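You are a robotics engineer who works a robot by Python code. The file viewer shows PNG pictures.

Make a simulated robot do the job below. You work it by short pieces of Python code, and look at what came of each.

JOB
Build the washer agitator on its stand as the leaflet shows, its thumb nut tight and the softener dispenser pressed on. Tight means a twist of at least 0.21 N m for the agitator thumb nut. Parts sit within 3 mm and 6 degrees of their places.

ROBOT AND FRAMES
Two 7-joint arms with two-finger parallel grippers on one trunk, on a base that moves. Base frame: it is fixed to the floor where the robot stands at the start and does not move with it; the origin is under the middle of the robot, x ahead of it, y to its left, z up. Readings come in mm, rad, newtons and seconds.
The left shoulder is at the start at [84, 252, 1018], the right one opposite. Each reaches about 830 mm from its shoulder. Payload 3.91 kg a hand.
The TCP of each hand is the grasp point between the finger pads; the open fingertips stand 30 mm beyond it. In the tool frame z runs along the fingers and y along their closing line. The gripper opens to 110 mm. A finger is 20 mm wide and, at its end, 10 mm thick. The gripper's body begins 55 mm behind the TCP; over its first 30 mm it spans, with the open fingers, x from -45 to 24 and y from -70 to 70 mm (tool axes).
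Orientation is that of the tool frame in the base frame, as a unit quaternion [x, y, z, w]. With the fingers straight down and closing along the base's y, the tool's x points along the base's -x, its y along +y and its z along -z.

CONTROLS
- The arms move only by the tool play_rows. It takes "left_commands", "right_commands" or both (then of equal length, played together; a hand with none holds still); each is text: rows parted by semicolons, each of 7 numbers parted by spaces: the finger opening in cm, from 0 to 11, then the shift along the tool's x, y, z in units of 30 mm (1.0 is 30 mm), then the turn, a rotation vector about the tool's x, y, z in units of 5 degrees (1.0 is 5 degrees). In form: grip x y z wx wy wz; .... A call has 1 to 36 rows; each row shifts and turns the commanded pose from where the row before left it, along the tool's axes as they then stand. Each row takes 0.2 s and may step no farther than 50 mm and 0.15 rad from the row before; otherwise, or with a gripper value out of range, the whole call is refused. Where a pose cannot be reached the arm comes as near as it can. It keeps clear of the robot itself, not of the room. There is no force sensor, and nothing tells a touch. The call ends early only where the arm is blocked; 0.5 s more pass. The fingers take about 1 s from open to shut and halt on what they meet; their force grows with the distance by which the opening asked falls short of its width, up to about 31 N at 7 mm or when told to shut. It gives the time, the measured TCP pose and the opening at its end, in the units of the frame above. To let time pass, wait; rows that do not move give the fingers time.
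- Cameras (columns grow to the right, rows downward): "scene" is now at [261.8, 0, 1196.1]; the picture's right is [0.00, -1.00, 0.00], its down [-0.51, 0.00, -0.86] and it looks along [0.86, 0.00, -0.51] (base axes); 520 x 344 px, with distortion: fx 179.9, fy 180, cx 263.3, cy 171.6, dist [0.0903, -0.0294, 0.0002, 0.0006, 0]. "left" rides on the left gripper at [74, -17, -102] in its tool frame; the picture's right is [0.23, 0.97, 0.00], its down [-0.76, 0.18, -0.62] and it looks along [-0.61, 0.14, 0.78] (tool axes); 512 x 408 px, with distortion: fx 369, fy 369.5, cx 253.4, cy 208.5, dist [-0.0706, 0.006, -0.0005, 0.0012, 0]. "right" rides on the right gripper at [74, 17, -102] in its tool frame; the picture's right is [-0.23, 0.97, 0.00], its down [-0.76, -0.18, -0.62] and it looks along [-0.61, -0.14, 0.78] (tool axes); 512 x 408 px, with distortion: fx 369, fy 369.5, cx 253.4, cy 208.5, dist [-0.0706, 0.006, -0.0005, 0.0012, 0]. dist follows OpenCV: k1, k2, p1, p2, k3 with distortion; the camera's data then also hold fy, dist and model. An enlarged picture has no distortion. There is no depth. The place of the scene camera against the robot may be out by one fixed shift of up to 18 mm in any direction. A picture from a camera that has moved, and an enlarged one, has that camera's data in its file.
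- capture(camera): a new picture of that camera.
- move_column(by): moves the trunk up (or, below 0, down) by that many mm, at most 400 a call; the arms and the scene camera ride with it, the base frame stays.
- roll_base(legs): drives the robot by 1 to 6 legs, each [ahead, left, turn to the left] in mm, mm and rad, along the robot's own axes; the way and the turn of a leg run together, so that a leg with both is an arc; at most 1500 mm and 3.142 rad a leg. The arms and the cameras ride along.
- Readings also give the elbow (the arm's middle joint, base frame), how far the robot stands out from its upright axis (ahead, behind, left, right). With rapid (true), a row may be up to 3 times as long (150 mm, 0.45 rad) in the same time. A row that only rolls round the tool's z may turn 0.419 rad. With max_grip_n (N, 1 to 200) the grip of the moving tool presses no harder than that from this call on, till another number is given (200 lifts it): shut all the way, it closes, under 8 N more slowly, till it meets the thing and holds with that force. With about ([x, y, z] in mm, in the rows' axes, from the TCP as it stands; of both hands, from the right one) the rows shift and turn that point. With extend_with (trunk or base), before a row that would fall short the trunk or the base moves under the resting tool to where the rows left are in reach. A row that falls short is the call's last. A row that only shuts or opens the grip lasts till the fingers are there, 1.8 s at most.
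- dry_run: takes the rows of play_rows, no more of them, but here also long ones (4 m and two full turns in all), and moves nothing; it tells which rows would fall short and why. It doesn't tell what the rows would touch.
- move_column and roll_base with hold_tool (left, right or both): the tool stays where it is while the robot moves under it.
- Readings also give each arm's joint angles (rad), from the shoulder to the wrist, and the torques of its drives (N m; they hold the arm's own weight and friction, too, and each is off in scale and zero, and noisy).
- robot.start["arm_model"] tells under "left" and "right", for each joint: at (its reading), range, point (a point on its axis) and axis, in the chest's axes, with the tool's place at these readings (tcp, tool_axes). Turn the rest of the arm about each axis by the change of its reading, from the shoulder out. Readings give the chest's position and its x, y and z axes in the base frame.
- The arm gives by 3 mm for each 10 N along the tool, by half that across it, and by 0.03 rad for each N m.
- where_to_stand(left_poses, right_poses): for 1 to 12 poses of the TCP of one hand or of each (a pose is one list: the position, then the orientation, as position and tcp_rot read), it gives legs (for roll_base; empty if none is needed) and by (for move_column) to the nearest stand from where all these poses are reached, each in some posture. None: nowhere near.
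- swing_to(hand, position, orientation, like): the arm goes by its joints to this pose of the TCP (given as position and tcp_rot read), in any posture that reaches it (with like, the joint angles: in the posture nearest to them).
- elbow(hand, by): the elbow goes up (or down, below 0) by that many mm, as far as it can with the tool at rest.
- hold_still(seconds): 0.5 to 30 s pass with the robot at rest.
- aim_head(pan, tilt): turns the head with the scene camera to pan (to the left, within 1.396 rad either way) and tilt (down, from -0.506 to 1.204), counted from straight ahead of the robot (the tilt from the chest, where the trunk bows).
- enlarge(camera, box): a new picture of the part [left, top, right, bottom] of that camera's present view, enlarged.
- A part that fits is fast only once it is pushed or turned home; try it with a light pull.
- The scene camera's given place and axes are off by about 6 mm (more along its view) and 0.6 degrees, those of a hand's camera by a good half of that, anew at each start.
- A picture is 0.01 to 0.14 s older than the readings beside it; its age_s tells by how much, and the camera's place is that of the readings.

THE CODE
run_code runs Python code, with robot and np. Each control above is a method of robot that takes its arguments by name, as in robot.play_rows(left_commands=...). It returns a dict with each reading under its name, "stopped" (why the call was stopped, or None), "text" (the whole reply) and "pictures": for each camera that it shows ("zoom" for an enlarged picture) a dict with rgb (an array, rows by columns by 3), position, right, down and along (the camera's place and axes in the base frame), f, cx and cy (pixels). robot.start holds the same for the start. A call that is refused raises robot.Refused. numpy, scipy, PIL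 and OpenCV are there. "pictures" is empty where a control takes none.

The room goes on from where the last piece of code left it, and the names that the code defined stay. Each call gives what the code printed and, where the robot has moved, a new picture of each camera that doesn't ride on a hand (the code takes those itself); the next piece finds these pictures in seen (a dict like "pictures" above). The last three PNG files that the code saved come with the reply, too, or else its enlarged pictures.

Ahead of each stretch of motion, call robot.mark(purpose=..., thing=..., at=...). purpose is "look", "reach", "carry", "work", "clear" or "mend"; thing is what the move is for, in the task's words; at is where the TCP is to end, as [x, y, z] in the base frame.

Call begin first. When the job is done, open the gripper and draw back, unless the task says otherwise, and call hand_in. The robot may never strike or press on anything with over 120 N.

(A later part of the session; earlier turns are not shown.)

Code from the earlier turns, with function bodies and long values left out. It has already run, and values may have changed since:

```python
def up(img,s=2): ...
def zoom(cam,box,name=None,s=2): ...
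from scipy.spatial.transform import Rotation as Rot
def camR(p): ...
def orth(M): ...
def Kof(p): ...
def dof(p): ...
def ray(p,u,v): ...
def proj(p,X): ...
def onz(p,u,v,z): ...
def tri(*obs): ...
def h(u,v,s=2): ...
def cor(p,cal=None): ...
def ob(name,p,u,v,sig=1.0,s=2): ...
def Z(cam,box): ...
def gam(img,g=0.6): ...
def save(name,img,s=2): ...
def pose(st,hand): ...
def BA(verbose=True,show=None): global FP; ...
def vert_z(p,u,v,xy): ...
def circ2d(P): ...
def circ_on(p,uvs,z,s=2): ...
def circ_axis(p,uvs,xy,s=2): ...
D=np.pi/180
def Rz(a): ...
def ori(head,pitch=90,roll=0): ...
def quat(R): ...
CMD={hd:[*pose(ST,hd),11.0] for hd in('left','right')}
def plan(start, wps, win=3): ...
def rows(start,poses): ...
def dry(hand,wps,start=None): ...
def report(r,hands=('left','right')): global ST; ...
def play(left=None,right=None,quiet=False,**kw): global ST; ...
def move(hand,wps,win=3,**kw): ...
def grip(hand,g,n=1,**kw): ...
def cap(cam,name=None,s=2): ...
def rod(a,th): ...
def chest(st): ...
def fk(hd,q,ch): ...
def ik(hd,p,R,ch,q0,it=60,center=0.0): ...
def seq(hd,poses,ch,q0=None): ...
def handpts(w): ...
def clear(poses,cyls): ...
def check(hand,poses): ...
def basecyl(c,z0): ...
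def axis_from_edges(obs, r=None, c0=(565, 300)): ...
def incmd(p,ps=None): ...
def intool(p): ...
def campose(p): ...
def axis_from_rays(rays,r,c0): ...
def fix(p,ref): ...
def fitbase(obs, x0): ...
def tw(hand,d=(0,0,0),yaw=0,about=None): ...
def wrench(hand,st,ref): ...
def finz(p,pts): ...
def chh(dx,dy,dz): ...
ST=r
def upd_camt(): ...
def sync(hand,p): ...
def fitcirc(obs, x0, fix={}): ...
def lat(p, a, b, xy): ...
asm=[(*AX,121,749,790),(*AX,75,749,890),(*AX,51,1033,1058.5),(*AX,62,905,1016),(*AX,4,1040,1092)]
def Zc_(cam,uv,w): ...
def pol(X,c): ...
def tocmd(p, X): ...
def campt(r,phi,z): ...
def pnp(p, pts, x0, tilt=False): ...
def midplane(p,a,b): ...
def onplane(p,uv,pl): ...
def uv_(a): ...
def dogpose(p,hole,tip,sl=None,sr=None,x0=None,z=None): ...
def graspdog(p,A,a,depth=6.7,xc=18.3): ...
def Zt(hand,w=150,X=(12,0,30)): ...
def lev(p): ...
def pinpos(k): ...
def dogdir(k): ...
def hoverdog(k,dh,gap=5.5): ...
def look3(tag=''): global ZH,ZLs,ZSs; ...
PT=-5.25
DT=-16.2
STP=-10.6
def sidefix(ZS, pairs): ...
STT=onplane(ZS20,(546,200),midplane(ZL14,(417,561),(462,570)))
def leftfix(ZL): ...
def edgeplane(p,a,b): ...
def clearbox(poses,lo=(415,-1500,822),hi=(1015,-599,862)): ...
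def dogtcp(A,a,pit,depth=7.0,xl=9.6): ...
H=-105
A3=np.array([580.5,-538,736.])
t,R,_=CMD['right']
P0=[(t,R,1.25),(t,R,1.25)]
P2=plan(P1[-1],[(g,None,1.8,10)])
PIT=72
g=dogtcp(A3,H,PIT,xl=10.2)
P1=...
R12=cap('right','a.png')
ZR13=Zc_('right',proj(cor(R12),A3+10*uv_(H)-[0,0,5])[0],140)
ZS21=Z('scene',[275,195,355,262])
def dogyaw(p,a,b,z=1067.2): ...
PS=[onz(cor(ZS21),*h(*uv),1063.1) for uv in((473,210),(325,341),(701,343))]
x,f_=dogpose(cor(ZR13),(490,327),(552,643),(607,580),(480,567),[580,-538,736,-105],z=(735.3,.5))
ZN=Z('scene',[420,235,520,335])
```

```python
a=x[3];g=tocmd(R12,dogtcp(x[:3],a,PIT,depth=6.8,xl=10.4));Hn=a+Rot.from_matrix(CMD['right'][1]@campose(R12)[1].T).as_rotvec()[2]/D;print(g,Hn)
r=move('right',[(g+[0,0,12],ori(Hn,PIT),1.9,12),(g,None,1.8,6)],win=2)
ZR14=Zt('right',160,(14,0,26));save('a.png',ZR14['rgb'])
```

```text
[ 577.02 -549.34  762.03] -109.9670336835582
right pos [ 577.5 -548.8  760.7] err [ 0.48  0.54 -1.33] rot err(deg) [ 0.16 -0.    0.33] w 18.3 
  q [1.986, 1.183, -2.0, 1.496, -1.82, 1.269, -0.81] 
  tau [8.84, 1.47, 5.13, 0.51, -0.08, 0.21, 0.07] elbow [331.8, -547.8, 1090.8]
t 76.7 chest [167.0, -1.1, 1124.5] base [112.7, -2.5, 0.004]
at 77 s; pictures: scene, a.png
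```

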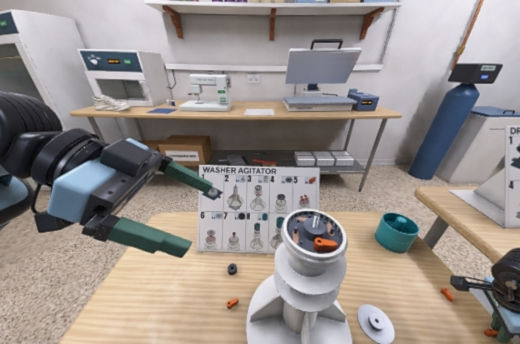

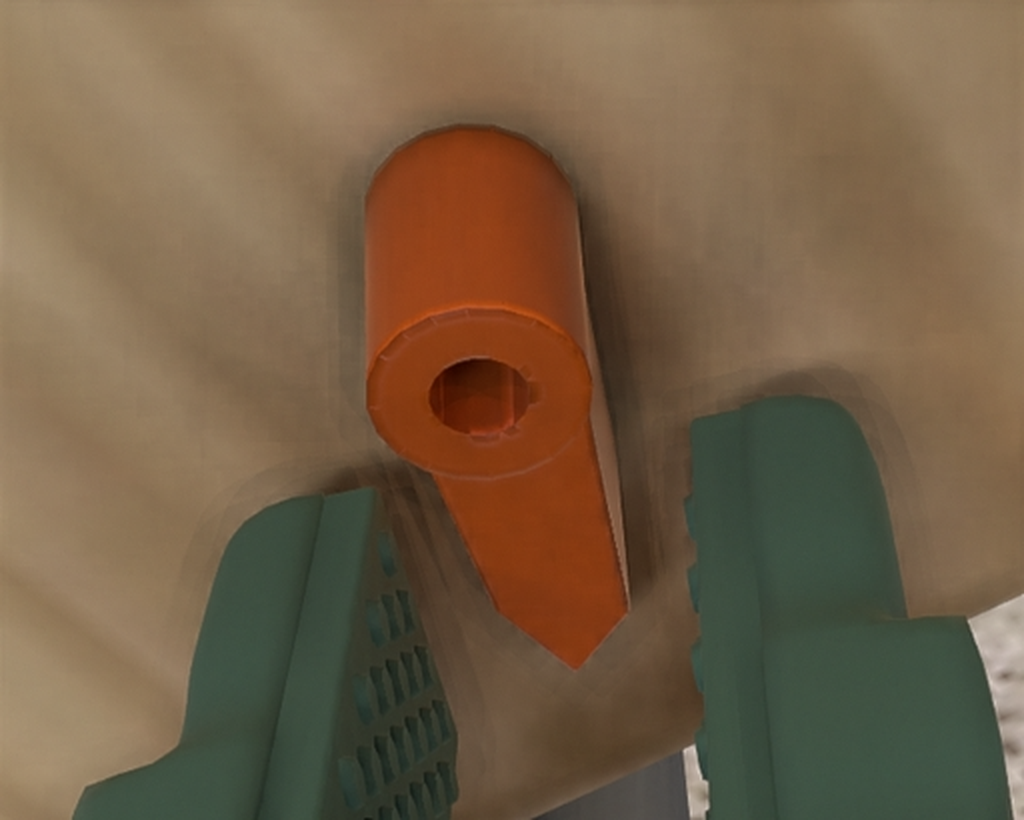

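```python
def lev(p,pit=90): return incmd(p,(np.zeros(3),ori(0,pit)))
x,f_=dogpose(lev(ZR14,PIT),(479,397),(577,670),(629,611),(499,610),[-10,0,-24,0]);print(x,f_,'low corner in dog frame',ori(0,PIT)@[10,0,30]-x[:3])
print(fitcirc([(lev(ZR14,PIT),[(366,392),(390,338),(470,305),(550,326),(592,385),(565,450),(490,479),(410,461)])],[-10,0,-24,6.46],{3:6.46}))
r=grip('right',0)
ZR15=Zt('right',160,(14,0,26));save('a.png',ZR15['rgb'])
```

```text
[-10.71  -0.75 -25.27   0.2 ] [-0.   0.  -0.  -0.5  0.3  0.3 -0.2  0.1] low corner in dog frame [10.47  0.75 -6.35]
(array([-11.31,  -0.58, -24.68,   6.46]), 0.55)
right pos [ 577.9 -548.8  760.7] err [ 0.88  0.54 -1.33] rot err(deg) [0.09 0.06 0.16] w 8.6 
  q [1.986, 1.182, -1.998, 1.492, -1.819, 1.271, -0.808] 
  tau [8.86, 0.13, 5.37, -0.61, 0.01, 0.28, 0.01] elbow [335.1, -549.6, 1089.0]
t 77.8 chest [166.9, -1.1, 1124.5] base [112.7, -2.5, 0.004]
at 78 s; pictures: scene, a.png
```

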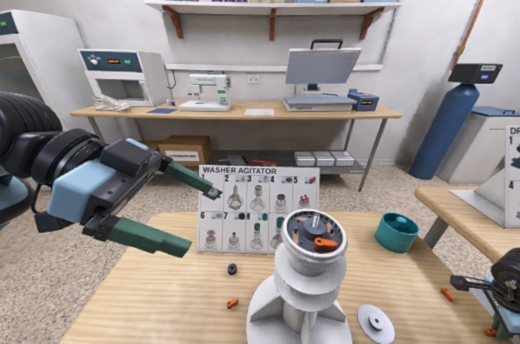

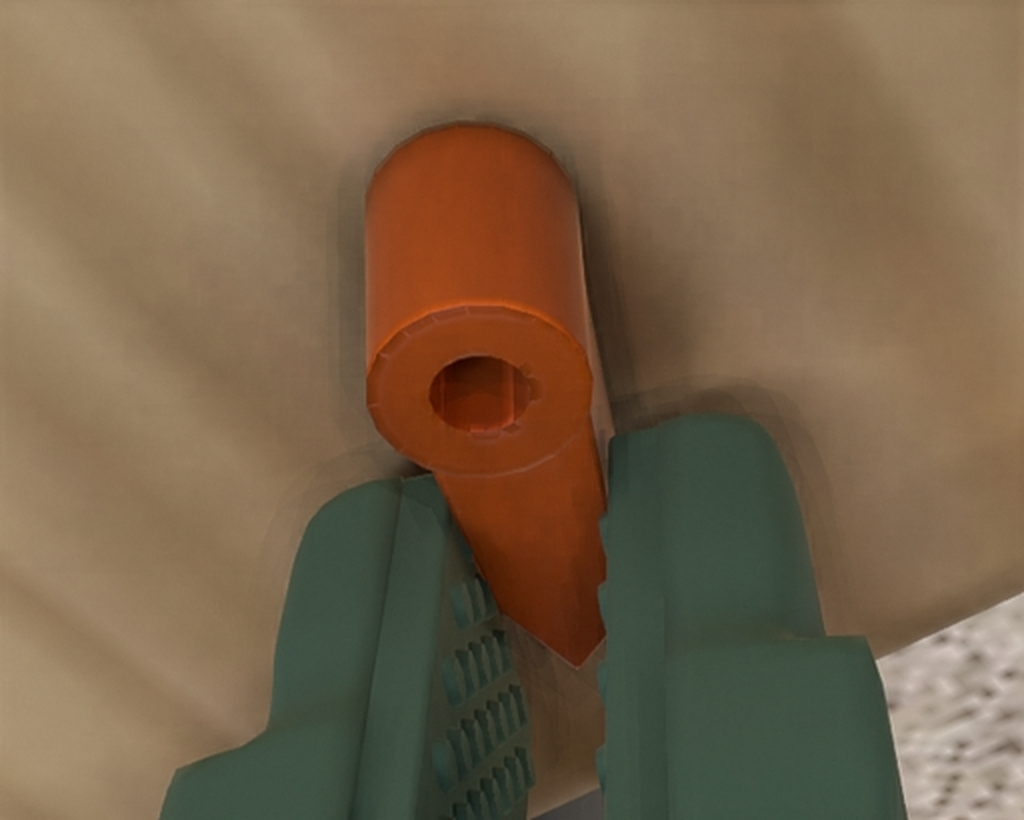

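```python
CC=np.array([583.5,-78.1]);CY=0.4
dh,f_=dogpose(lev(ZR15,PIT),(479,394),(579,668),None,(501,609),[-10,0,-25,0],z=(-25.0,.2));print(dh,f_)
hv,Hh=hoverdog(3,dh);Hh-=360;hv=hv-[1.,0,0];print(hv,Hh)
t0=CMD['right'][0].copy();Rc=CMD['right'][1]
P=plan(CMD['right'],[(t0+[0,2,16],None,0,12),(t0+[2,35,110],None,0,36),([590,-400,1030],ori(-60,PIT),0,42),(hv+[3,-85,42],ori(Hh-6,PIT),0,38),(hv+[0,-6,16],ori(Hh,PIT),0,22),(hv,None,0,10)])
print(clear([(p-[0,0,9],R,1) for p,R,g in P],asm),clearbox(P));check('right',P)
robot.mark(purpose='carry',thing='dog',at=(hv-[0,0,16.5]).tolist())
r=play(right=P)
def look3(X=(12,10,36)):
    global ZH,ZLs,ZSs
    ZH=Zt('right',270,X);save('a.png',ZH['rgb'])
    ZLs=Z('left',[160,70,320,198]);save('b.png',ZLs['rgb'])
    ZSs=Z('scene',[275,195,355,262]);save('c.png',ZSs['rgb'])
look3()
```

```text
[-11.14  -0.63 -24.98   0.49] [ 0.1  0.3  0.2 -0.3 -0.4 -0.2  0.1]
[ 593.79 -108.21 1109.08] -9.69205938860631
[221, 222, 223, 222, 225, 226, 212, 197, 178, 164, 154, 144, 125, 112, 107, 103, 96, 76, 60, 44, 34, 23, 11, 5, 4] [2, 4, 12, 42, 62, 77, 99, 124, 149, 176, 203, 234, 270, 307, 344, 382, 420, 456, 480, 495, 509, 518, 521, 519, 519]
model: worst err 0.0 margins [0.62 0.66 0.6  0.51 0.43 0.37 0.34 0.31 0.29 0.27 0.25 0.25 0.25 0.25 0.26 0.26 0.27 0.28 0.29 0.31 0.33 0.35 0.37 0.38 0.38] q [ 2.56  0.52 -1.6   1.9  -1.42  1.63 -1.61] elbow [ 452.44 -393.59 1256.07]
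every row is in reach
right pos [ 594.9 -106.  1107.8] err [ 1.11  2.21 -1.28] rot err(deg) [-0.12 -0.01  0.15] w 8.6 
  q [2.522, 0.52, -1.569, 1.899, -1.44, 1.649, -1.606] 
  tau [11.19, -1.07, 5.92, -2.87, -0.14, -0.01, 0.03] elbow [456.3, -390.2, 1250.6]
t 83.1 chest [167.1, -0.0, 1126.2] base [112.7, -2.5, 0.004]
at 83 s; pictures: scene, a.png, b.png, c.png
```

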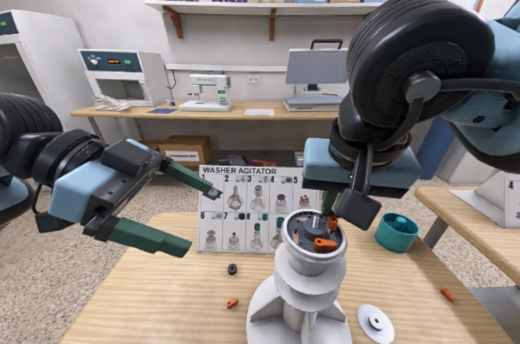

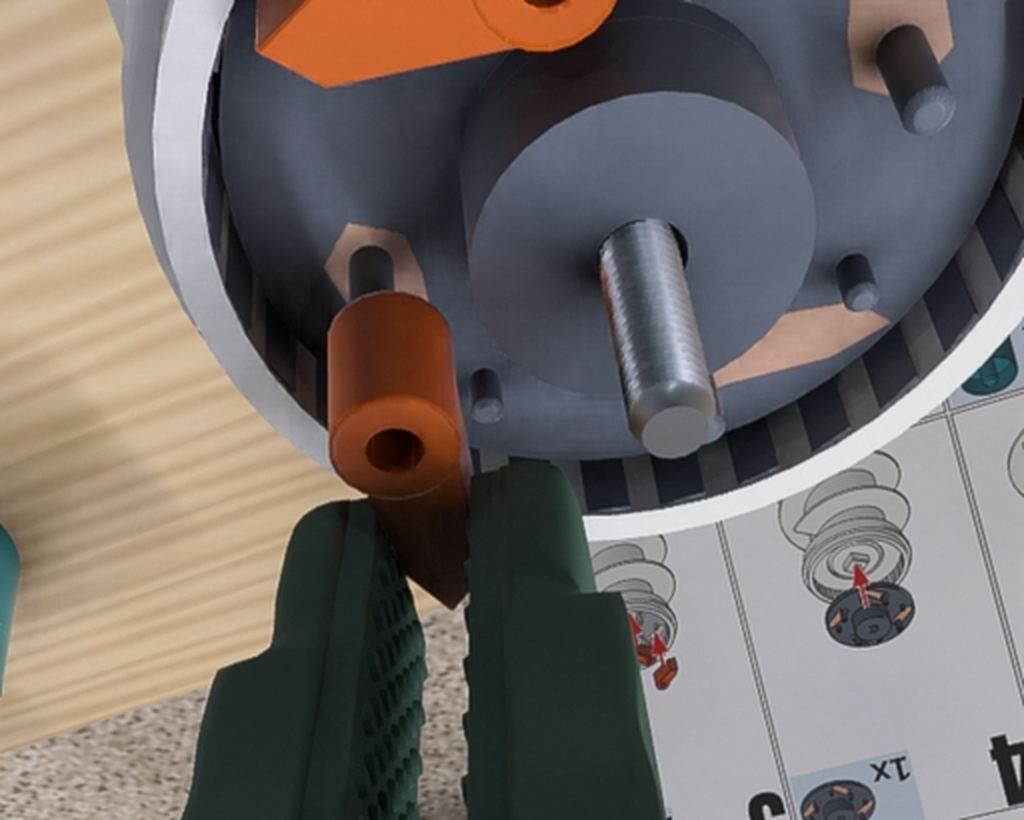

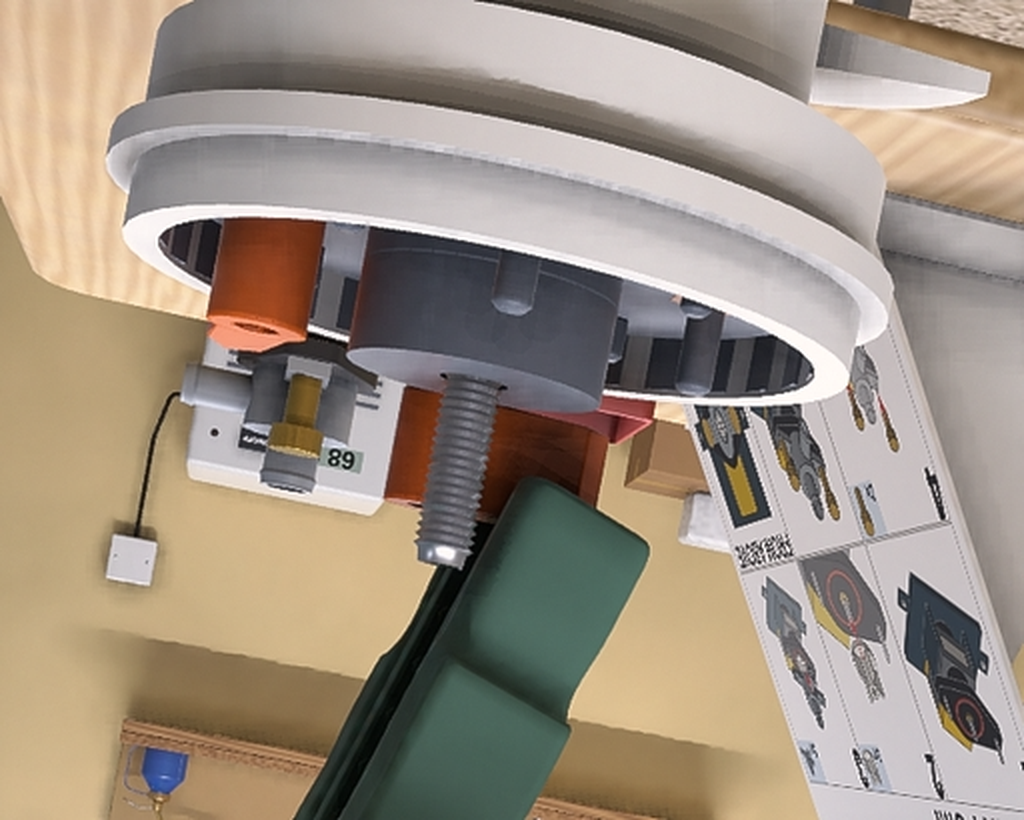

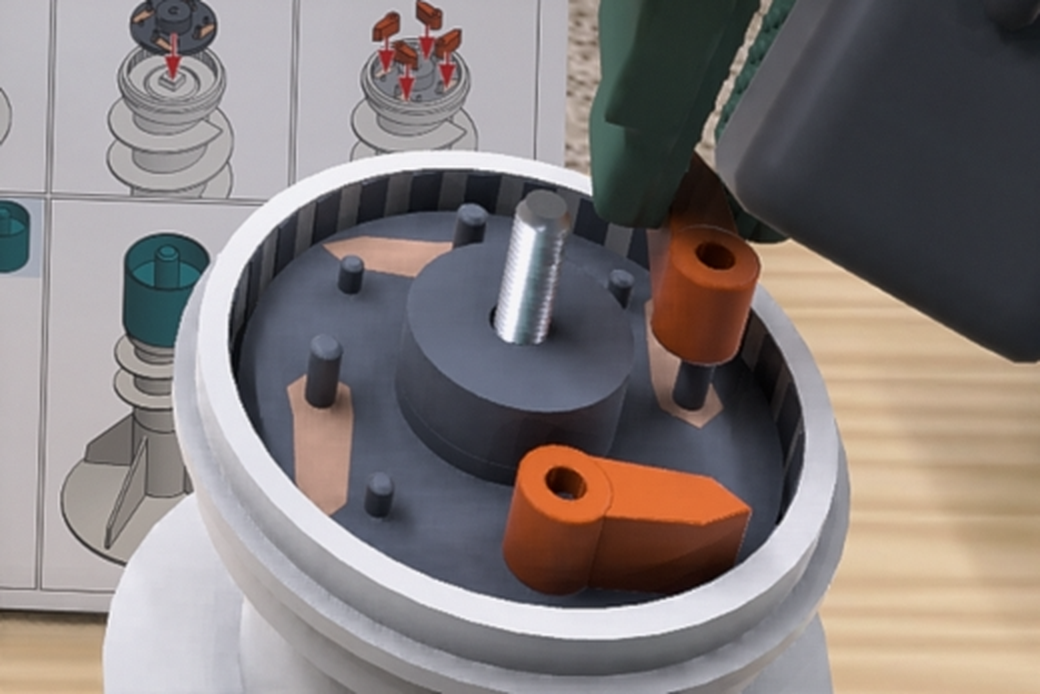

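```python
SD=np.array([0,0,23.8])
def dogoff(ZH,k,pit,pts,hole,tip,zh,Hh):
    x,f_=pnp(lev(ZH,pit),pts,[-20,28,-40,-(90*k+80.4)]);print('cam',x,f_)
    pin=x[:3]+Rz(x[3])@campt(28.85,90*k,PT);d,f_=dogpose(lev(ZH,pit),hole,tip,None,None,[-15,0,zh,0],z=(zh,.05))
    o=Rz(Hh)@(pin-d[:3]);yaw=(x[3]+90*k+80.4-d[3]+180)%360-180;print('dog',d,'offset world',o,'yaw',yaw);return o,yaw
o,yw=dogoff(ZH,3,PIT,[(campt(28.85,90,PT),(932,118)),(campt(30.9,41,STP),(862,300)),(campt(30.9,311,STP),(488,411)),(campt(40.4,35.6,DT),(889,322)),(SD,(674,432)),(campt(28.85,270,DT),(371,265))],(394,450),(453,609),-25.0,Hh)
S=sidefix(ZSs,[(PS[0],(472,212)),(PS[1],(325,343)),(STT,(545,204))]);L=leftfix(ZLs)
o_,d_=ray(cor(S),*h(715,255));oL,dL=ray(cor(L),*h(387,497));n=np.array([-dL[1],dL[0],0])/np.hypot(*dL[:2]);n*=np.sign(n[0])
top=o_+d_*((oL+6.46*n-o_)@n)/(d_@n);print('top',top,'offset',PS[2]-top,vert_z(cor(L),*h(387,497),top[:2]))
```

```text
cam [ -15.51   25.93  -39.11 -350.31] [-1.5 -1.6 -0.5  1.2 -0.2  1.2  0.5  1.3  1.8 -1.4 -0.4  0.2]
dog [-11.27  -0.7  -25.     0.6 ] offset world [  0.3   -1.88 -19.36] yaw -0.5113739125300469
scene fix [-0.02  0.04] [ 0.3  0.1 -0.1 -0.  -0.2 -0. ]
top [ 583.31 -105.45 1082.48] offset [  0.39  -1.68 -19.38] (np.float64(1082.5517776877543), np.float64(6.4599999999999405))
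at 83 s; pictures: none, as the robot has not moved
```

```python
ref=ST
p1,Q1=tw('right',(.35,-1.8,-2),-.5,PS[2])
r=move('right',[(p1,Q1,0,1.5)],win=1)
look3()
```

```text
right pos [ 594.7 -109.1 1105.4] err [ 0.57  1.   -1.68] rot err(deg) [ 0.07 -0.02  0.21] w 8.6 
  q [2.52, 0.527, -1.573, 1.902, -1.443, 1.649, -1.6] 
  tau [11.68, -0.79, 6.63, -3.08, -0.06, 0.13, 0.08] elbow [453.2, -393.1, 1249.0]
t 83.8 chest [167.2, -0.2, 1126.2] base [112.7, -2.5, 0.004]
at 84 s; pictures: scene, a.png, b.png, c.png
```

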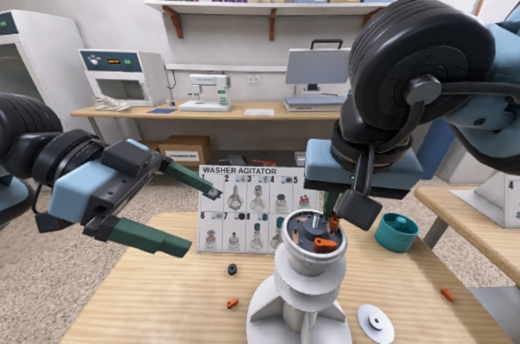

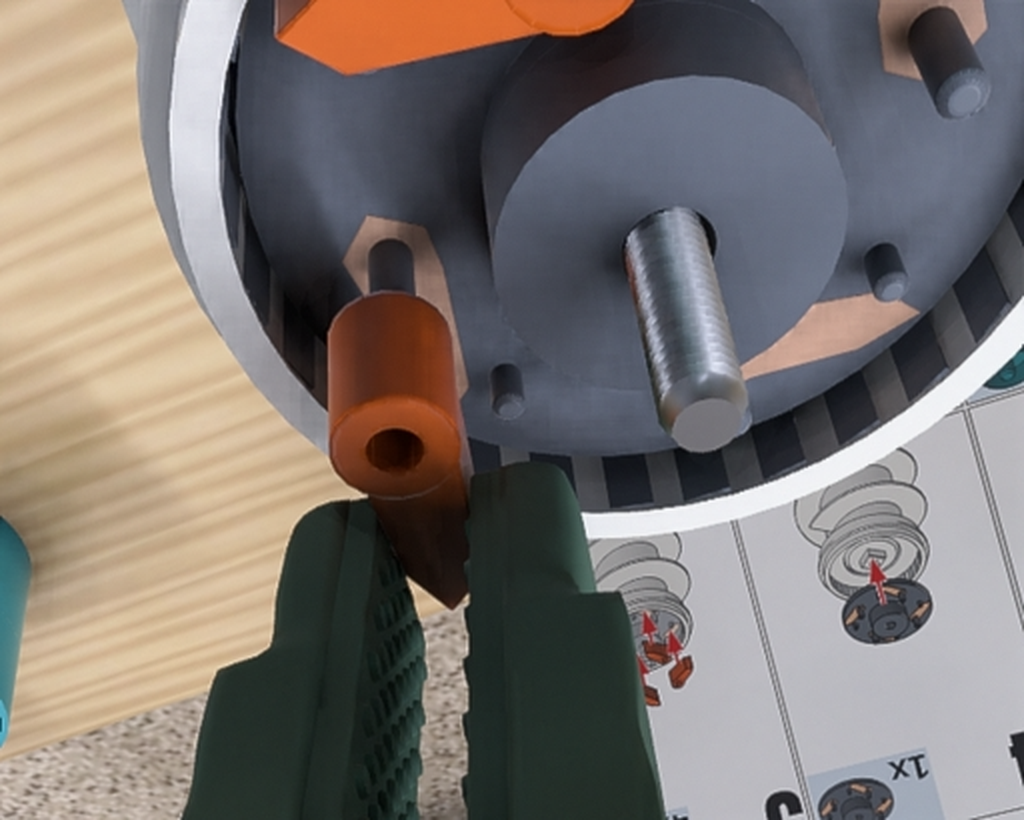

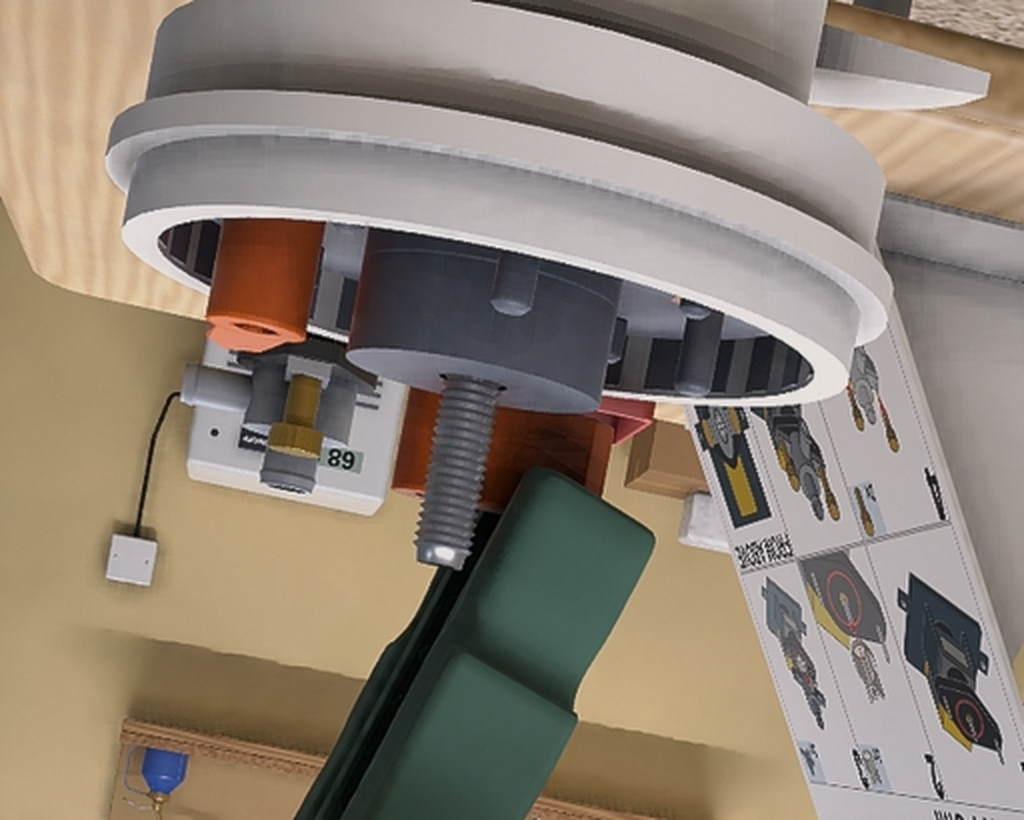

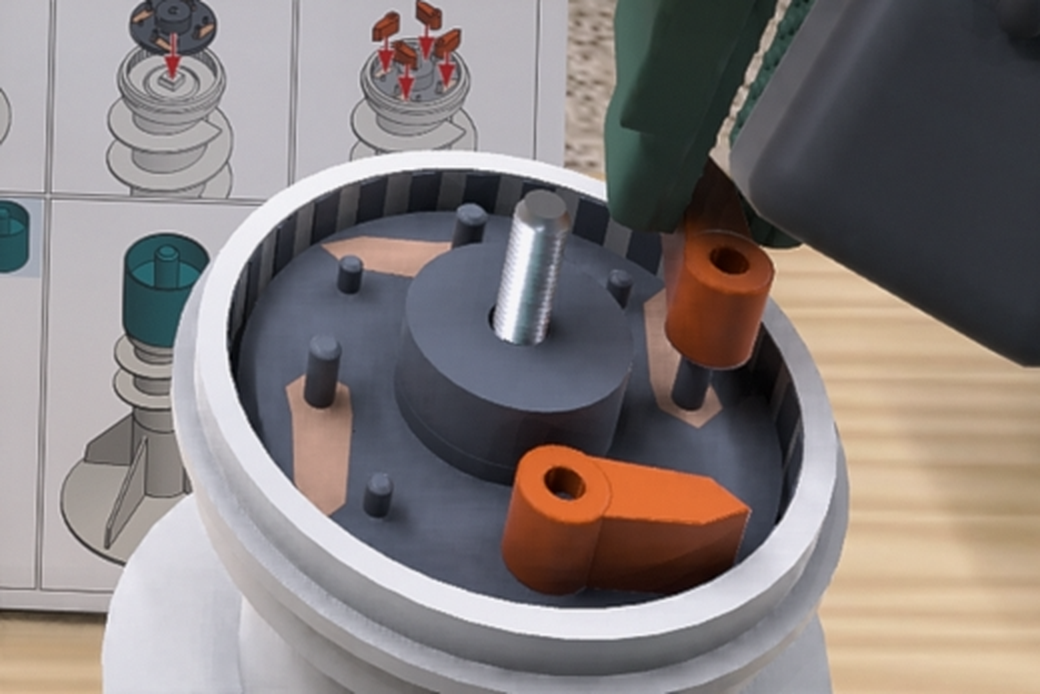

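```python
o,yw=dogoff(ZH,3,PIT,[(campt(28.85,90,PT),(966,100)),(campt(30.9,41,STP),(892,290)),(campt(30.9,311,STP),(510,409)),(campt(40.4,35.6,DT),(920,312)),(SD,(707,425)),(campt(28.85,270,DT),(391,258))],(394,450),(453,609),-25.0,Hh)
o_,d_=ray(cor(sidefix(ZSs,[(PS[0],(471,212)),(PS[1],(324,343)),(STT,(544,204))])),*h(729,261));oL,dL=ray(cor(leftfix(ZLs)),*h(391,487))
top=o_+d_*((oL+6.46*n-o_)@n)/(d_@n);o2=PS[2]-top;print(o2)
```

```text
cam [ -17.41   28.5   -37.1  -349.6 ] [-0.9 -1.3 -0.1  1.  -0.   0.1  0.2  1.3  1.  -1.2 -0.4  0.7]
dog [-11.27  -0.7  -25.     0.6 ] offset world [ -0.79   0.97 -17.35] yaw 0.19732469747307846
scene fix [0.  0.1] [ 0.3  0.  -0.1  0.  -0.2 -0. ]
[  0.2   0.9 -18. ]
at 84 s; pictures: none, as the robot has not moved
```

```python
r=move('right',[(tw('right',(-.15,.65,-1.2))[0],None,0,1.5),(tw('right',(-.15,.65,-6))[0],None,0,2.5)],win=1);print(wrench('right',ST,ref))
look3()
```

```text
right pos [ 594.8 -108.6 1100.2] err [ 0.82  0.85 -0.88] rot err(deg) [-0.06 -0.01  0.31] w 8.6 
  q [2.51, 0.531, -1.578, 1.911, -1.452, 1.642, -1.593] 
  tau [10.91, -0.8, 5.99, -2.45, -0.14, 0.01, 0.02] elbow [455.7, -393.9, 1245.9]
t 84.9 chest [167.4, -0.0, 1126.2] base [112.7, -2.4, 0.004]
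[ 1.47  1.2   0.75 -0.2   0.3  -0.09]
at 85 s; pictures: scene, a.png, b.png, c.png
```

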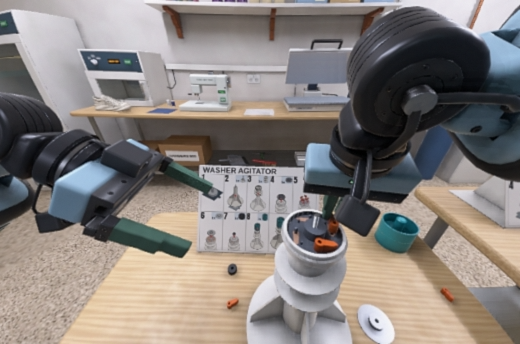

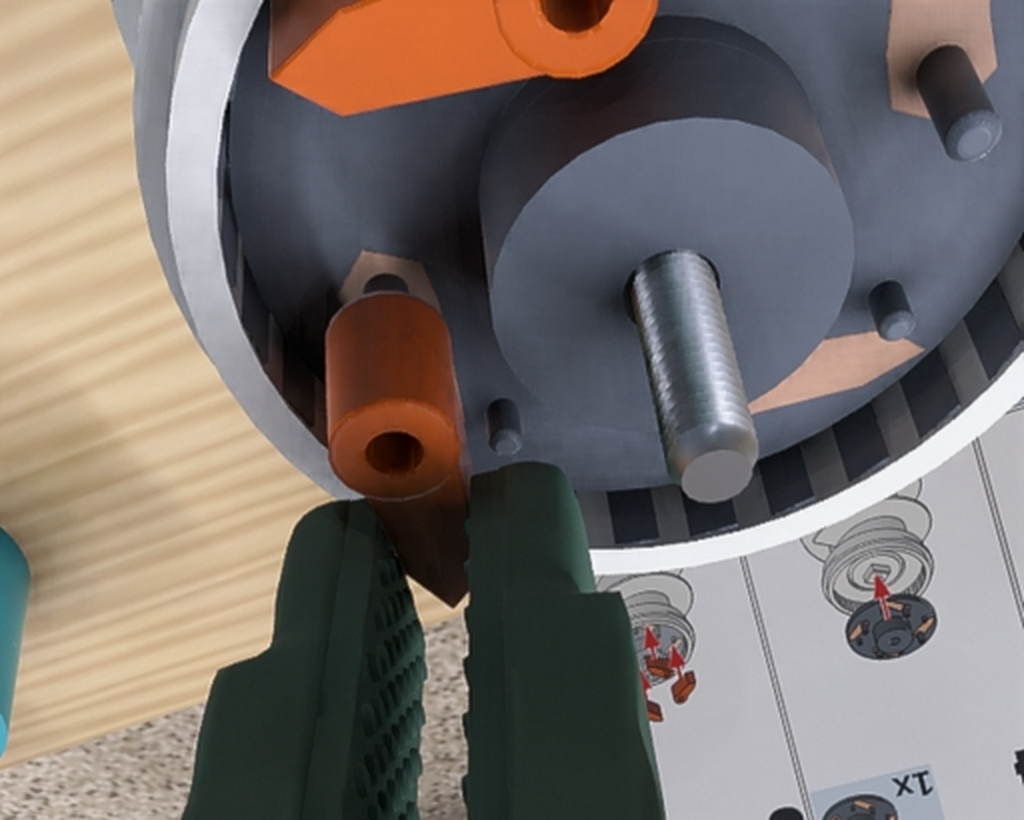

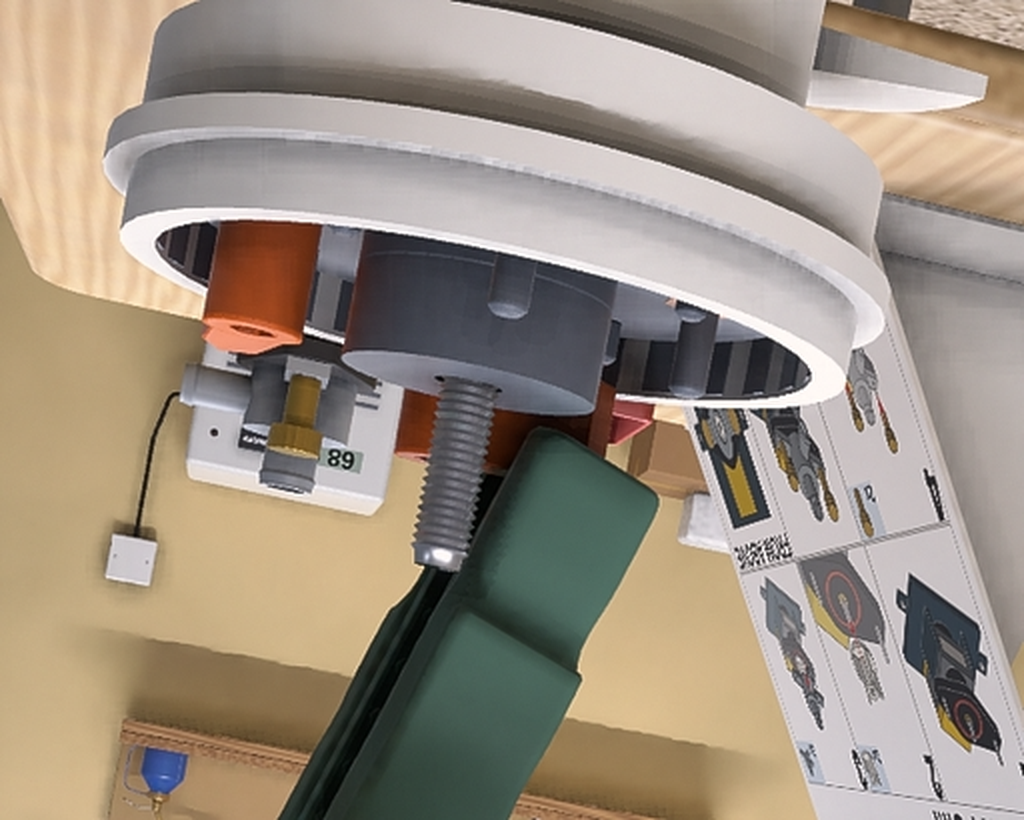

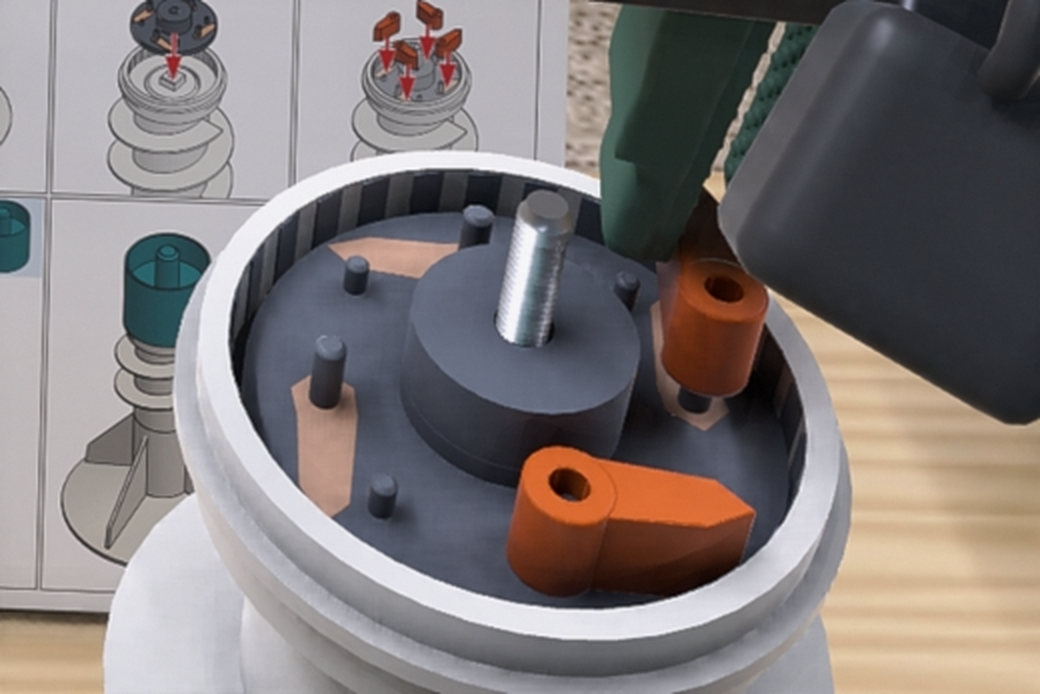

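```python
r=move('right',[(tw('right',(0,.5,-8.8))[0],None,0,3)],win=1);print(wrench('right',ST,ref))
look3()
```

```text
right pos [ 594.2 -108.  1093.4] err [0.22 0.95 1.12] rot err(deg) [-0.05 -0.13  0.2 ] w 8.6 
  q [2.513, 0.529, -1.602, 1.925, -1.459, 1.618, -1.585] 
  tau [10.27, -2.22, 5.51, -2.66, -0.09, -0.13, 0.03] elbow [456.0, -392.8, 1244.2]
t 85.6 chest [167.0, -0.2, 1126.3] base [112.7, -2.5, 0.004]
[-0.76 -2.8   1.69  0.39 -0.07  0.13]
at 86 s; pictures: scene, a.png, b.png, c.png
```

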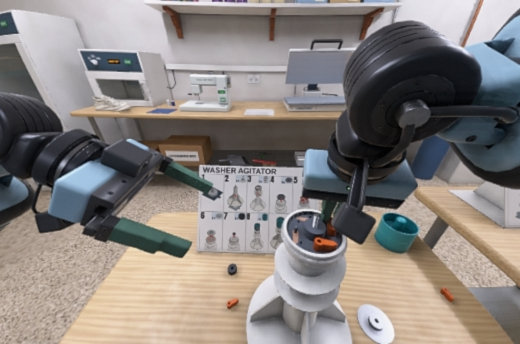

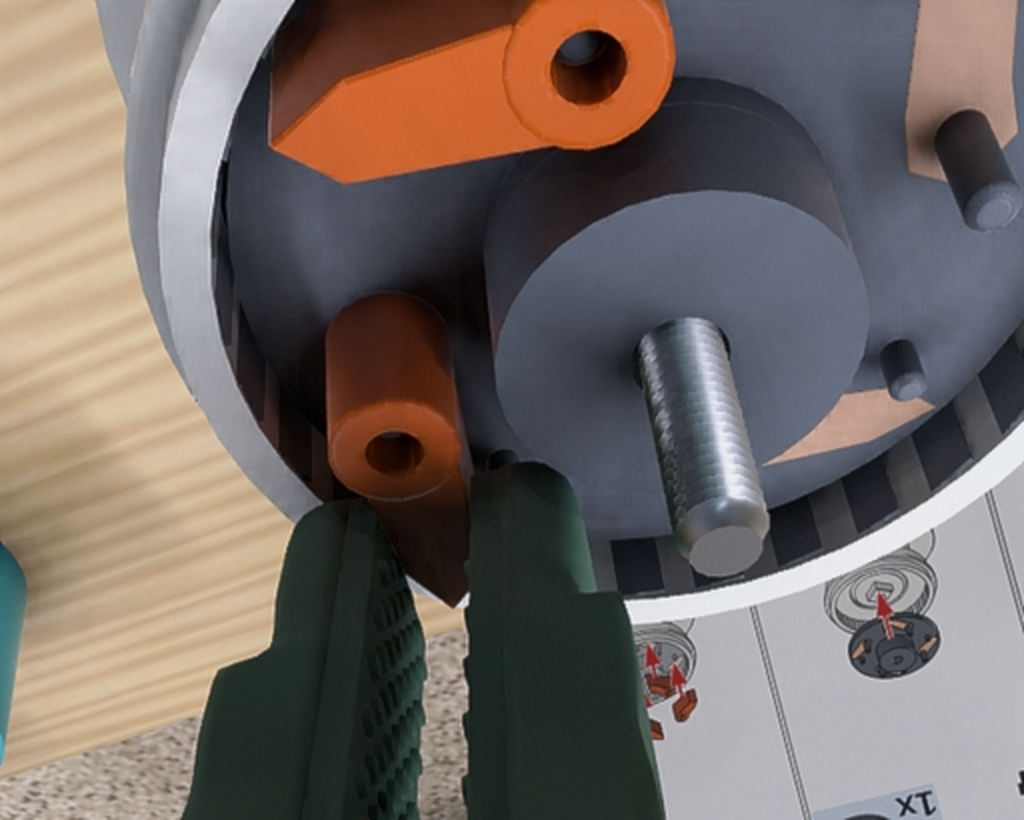

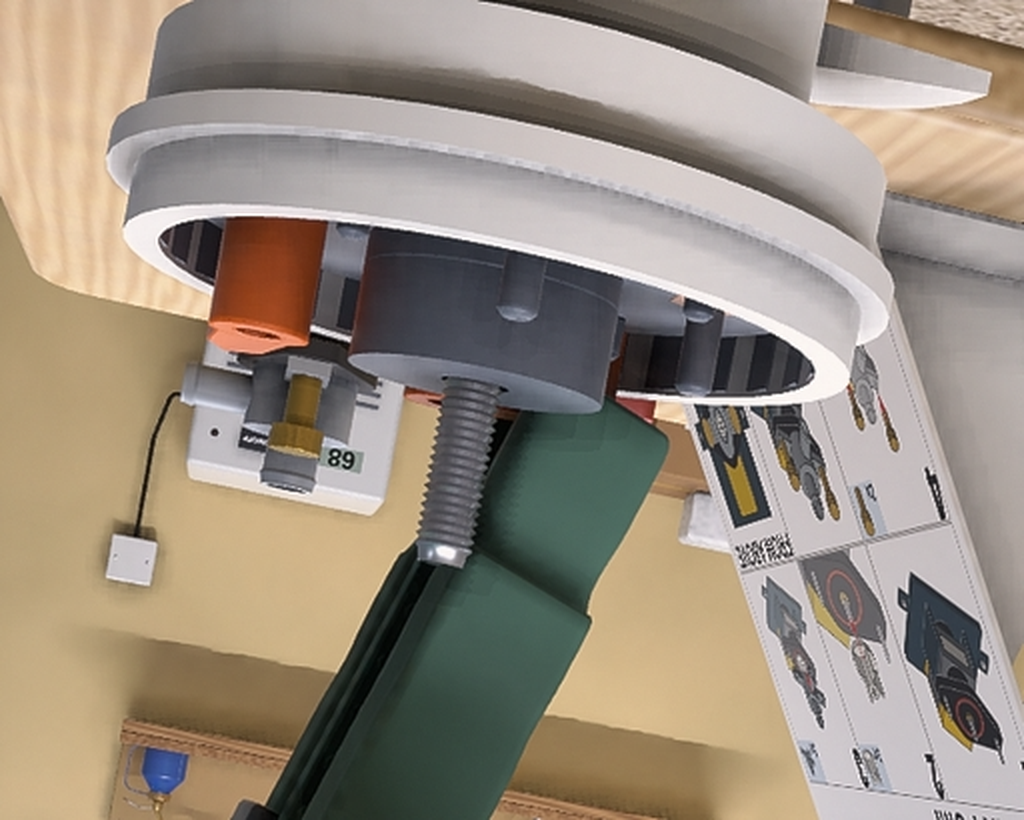

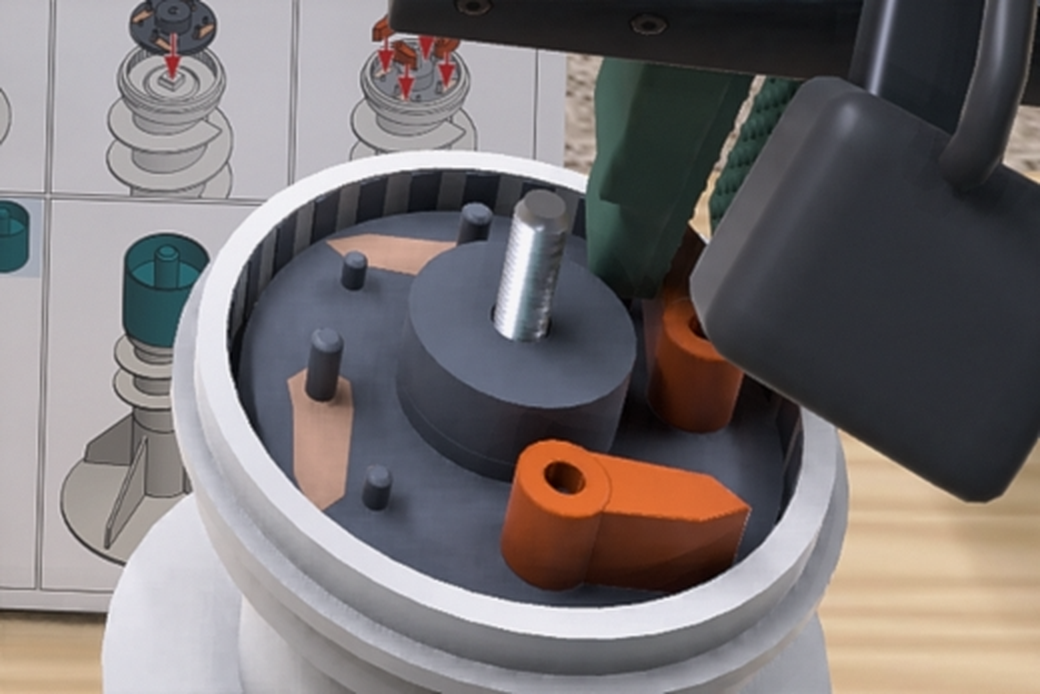

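```python
H=-180;A4=np.array([677.6,-508.8,735.7]);g=A4+Rz(H)@[18.3,.6,23.3]
t,R,_=CMD['right']
P0=[(t+[0,0,.6],R,1.25),(t+[0,0,.6],R,1.25)]
P1=plan(P0[-1],[(t+[0,-.5,10],R,1.25,6),(t+[0,-10,45],R,1.4,20),([610,-230,1125],ori(-58,82),2,38),([645,-420,1000],ori(-125),2.2,44),(g+[0,15,120],ori(H+8),2.2,40),(g+[-1,-1,34],ori(H),2.2,22)])
print(len(P1),clear(P1,asm),clearbox(P1));check('right',P0+P1)
robot.mark(purpose='reach',thing='dog',at=g.tolist())
r=play(right=P0+P1)
R13=cap('right');R13['cmd']=list(CMD['right']);print(campose(R13)[0])
ZR16=Zc_('right',proj(cor(R13),A4+10*uv_(H)-[0,0,5])[0],140);save('a.png',ZR16['rgb'])
ZS22=Z('scene',[275,195,355,262]);save('b.png',ZS22['rgb'])
ZL15=Z('left',[160,70,320,198]);save('c.png',ZL15['rgb'])
```

```text
31 [3, 5, 13, 23, 35, 45, 47, 56, 68, 83, 100, 111, 120, 120, 123, 129, 143, 162, 185, 206, 223, 239, 251, 263, 272, 270, 264, 257, 252, 249, 249] [510, 512, 517, 520, 512, 496, 479, 462, 446, 431, 413, 391, 367, 344, 320, 294, 266, 239, 212, 187, 165, 144, 125, 108, 89, 75, 56, 37, 22, 19, 19]
model: worst err 0.0 margins [0.39 0.4  0.4  0.39 0.38 0.35 0.33 0.31 0.3  0.28 0.27 0.25 0.25 0.26 0.27 0.28 0.3  0.31 0.33 0.35 0.37 0.4  0.43 0.46 0.5  0.54 0.57 0.61 0.65 0.69 0.73
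 0.76 0.77] q [ 1.91  1.07 -1.76  1.24 -1.54  1.24  0.17] elbow [ 366.62 -530.   1081.94]
every row is in reach
right pos [ 657.2 -508.9  791.8] err [-1.1  1.5 -1.2] rot err(deg) [ 0.11 -0.23 -0.  ] w 22.0 
  q [2.021, 1.049, -1.946, 1.234, -1.445, 1.168, 0.162] 
  tau [11.63, 0.11, 5.51, -0.21, 0.02, -0.05, 0.05] elbow [371.4, -525.9, 1097.2]
t 92.8 chest [165.8, -0.5, 1127.5] base [112.7, -2.5, 0.004]
[ 661.07 -510.71  791.92]
at 93 s; pictures: scene, a.png, b.png, c.png
```

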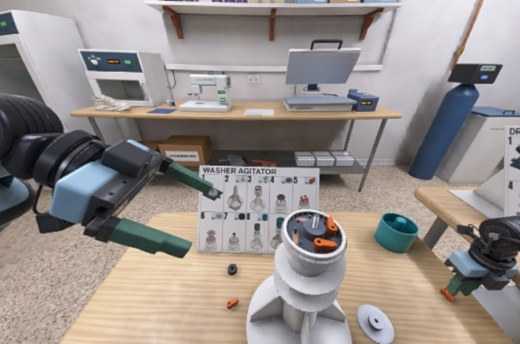

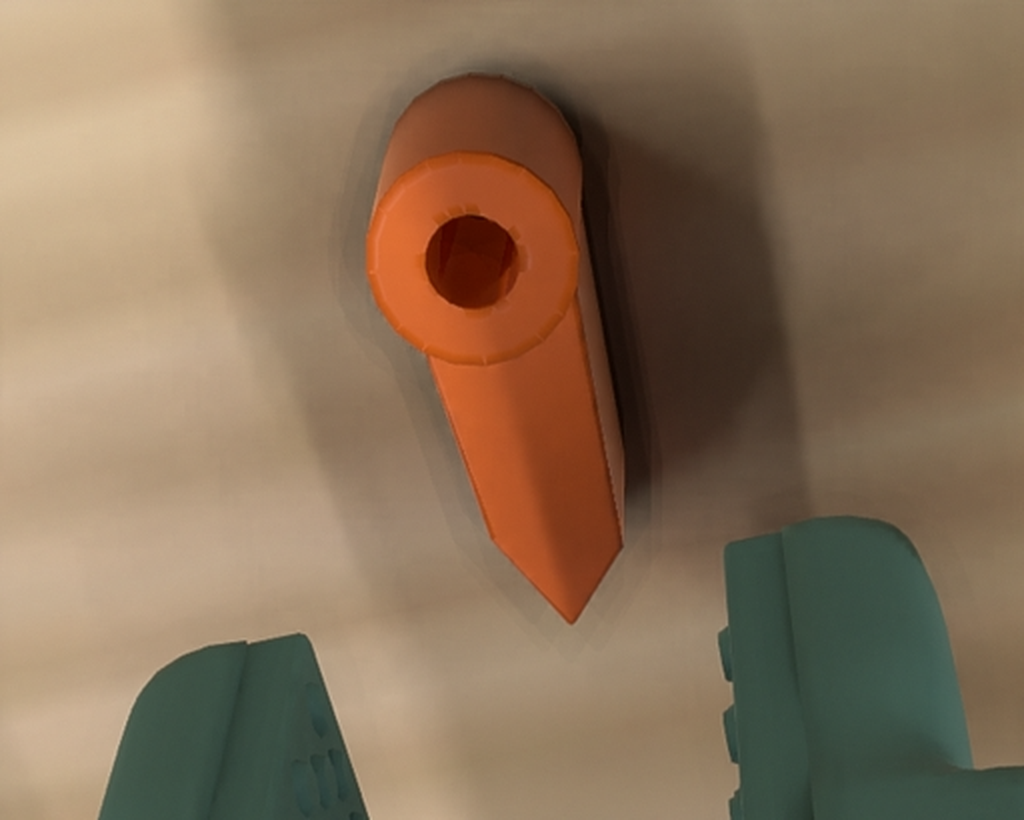

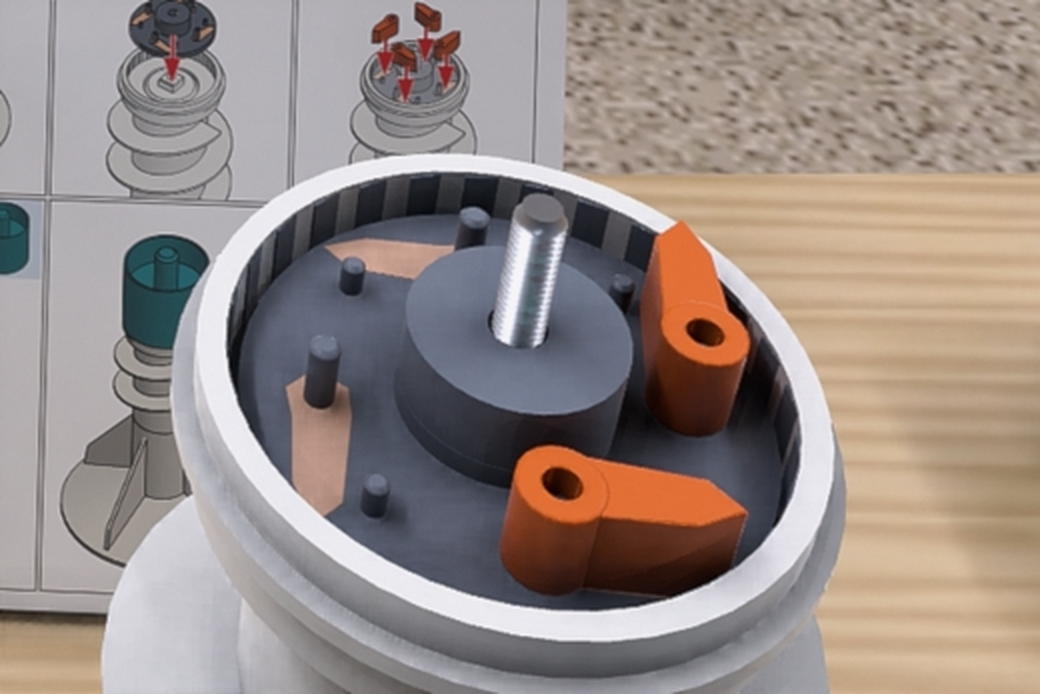

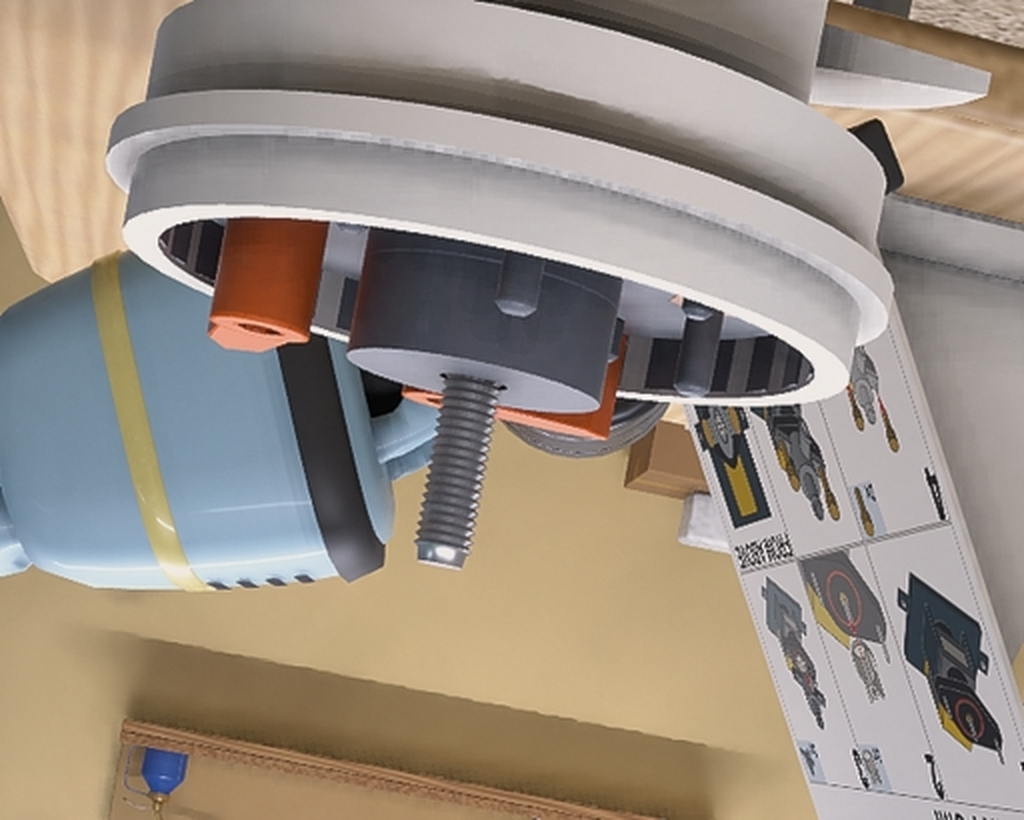

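```python
S=sidefix(ZS22,[(STT,(543,208))])
PS={0:onz(cor(S),*h(475,216),1063.1),1:onz(cor(S),*h(325,344),1063.1)};print(PS)
d2=dogyaw(S,(562,483),(747,512));d3=dogyaw(S,(706,332),(681,219));print(d2,d3)
print('cam yaw',np.arctan2(*(PS[0]-d2[0])[1::-1])/D,np.arctan2(*(PS[1]-d3[0])[1::-1])/D-90)
x,f_=dogpose(incmd(ZR16),(472,261),(572,624),(623,546),(493,539),[677,-508,736,-180]);print(x,f_)
x,f_=dogpose(incmd(ZR16),(472,261),(572,624),(623,546),(493,539),[677,-508,736,-180],z=(736.7,.5));print(x,f_)
g=x[:3]+Rz(x[3])@[18.3,.6,23.3]+[0,0,.4]
r=move('right',[(g+[0,0,12],ori(x[3]),1.9,12),(g,None,1.8,6)],win=2)
ZR17=Zt('right');save('a.png',ZR17['rgb'])
```

```text
scene fix [-0.24 -0.  ] [-0.  0.]
{0: array([ 612.21,  -78.64, 1063.1 ]), 1: array([ 583.8 ,  -49.24, 1063.1 ])}
(array([ 554.9 ,  -78.05, 1067.2 ]), np.float64(-100.45264598807752), np.float64(24.97290406431448)) (array([ 583.21, -107.41, 1067.2 ]), np.float64(-8.600089475286351), np.float64(24.762411035199108))
cam yaw -0.5892169515119663 -0.579341722895748
[ 677.42 -509.48  738.5  -179.08] [-0.1 -0.   0.1 -0.4  0.1  0.6 -0.1 -0.1]
[ 676.79 -509.29  737.04 -179.06] [ 0.2  1.  -0.  -1.1 -0.3  0.2  0.1 -0.3  0.7]
right pos [ 658.9 -510.3  761.4] err [ 0.4  -0.11  0.66] rot err(deg) [ 0.23 -0.23 -0.02] w 18.8 
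  q [1.95, 1.018, -1.943, 1.18, -1.436, 1.108, 0.124] 
  tau [11.38, 1.13, 5.41, -0.73, 0.12, -0.02, -0.01] elbow [378.1, -520.3, 1083.8]
t 94.1 chest [165.9, -0.5, 1127.4] base [112.7, -2.5, 0.004]
at 94 s; pictures: scene, a.png
```

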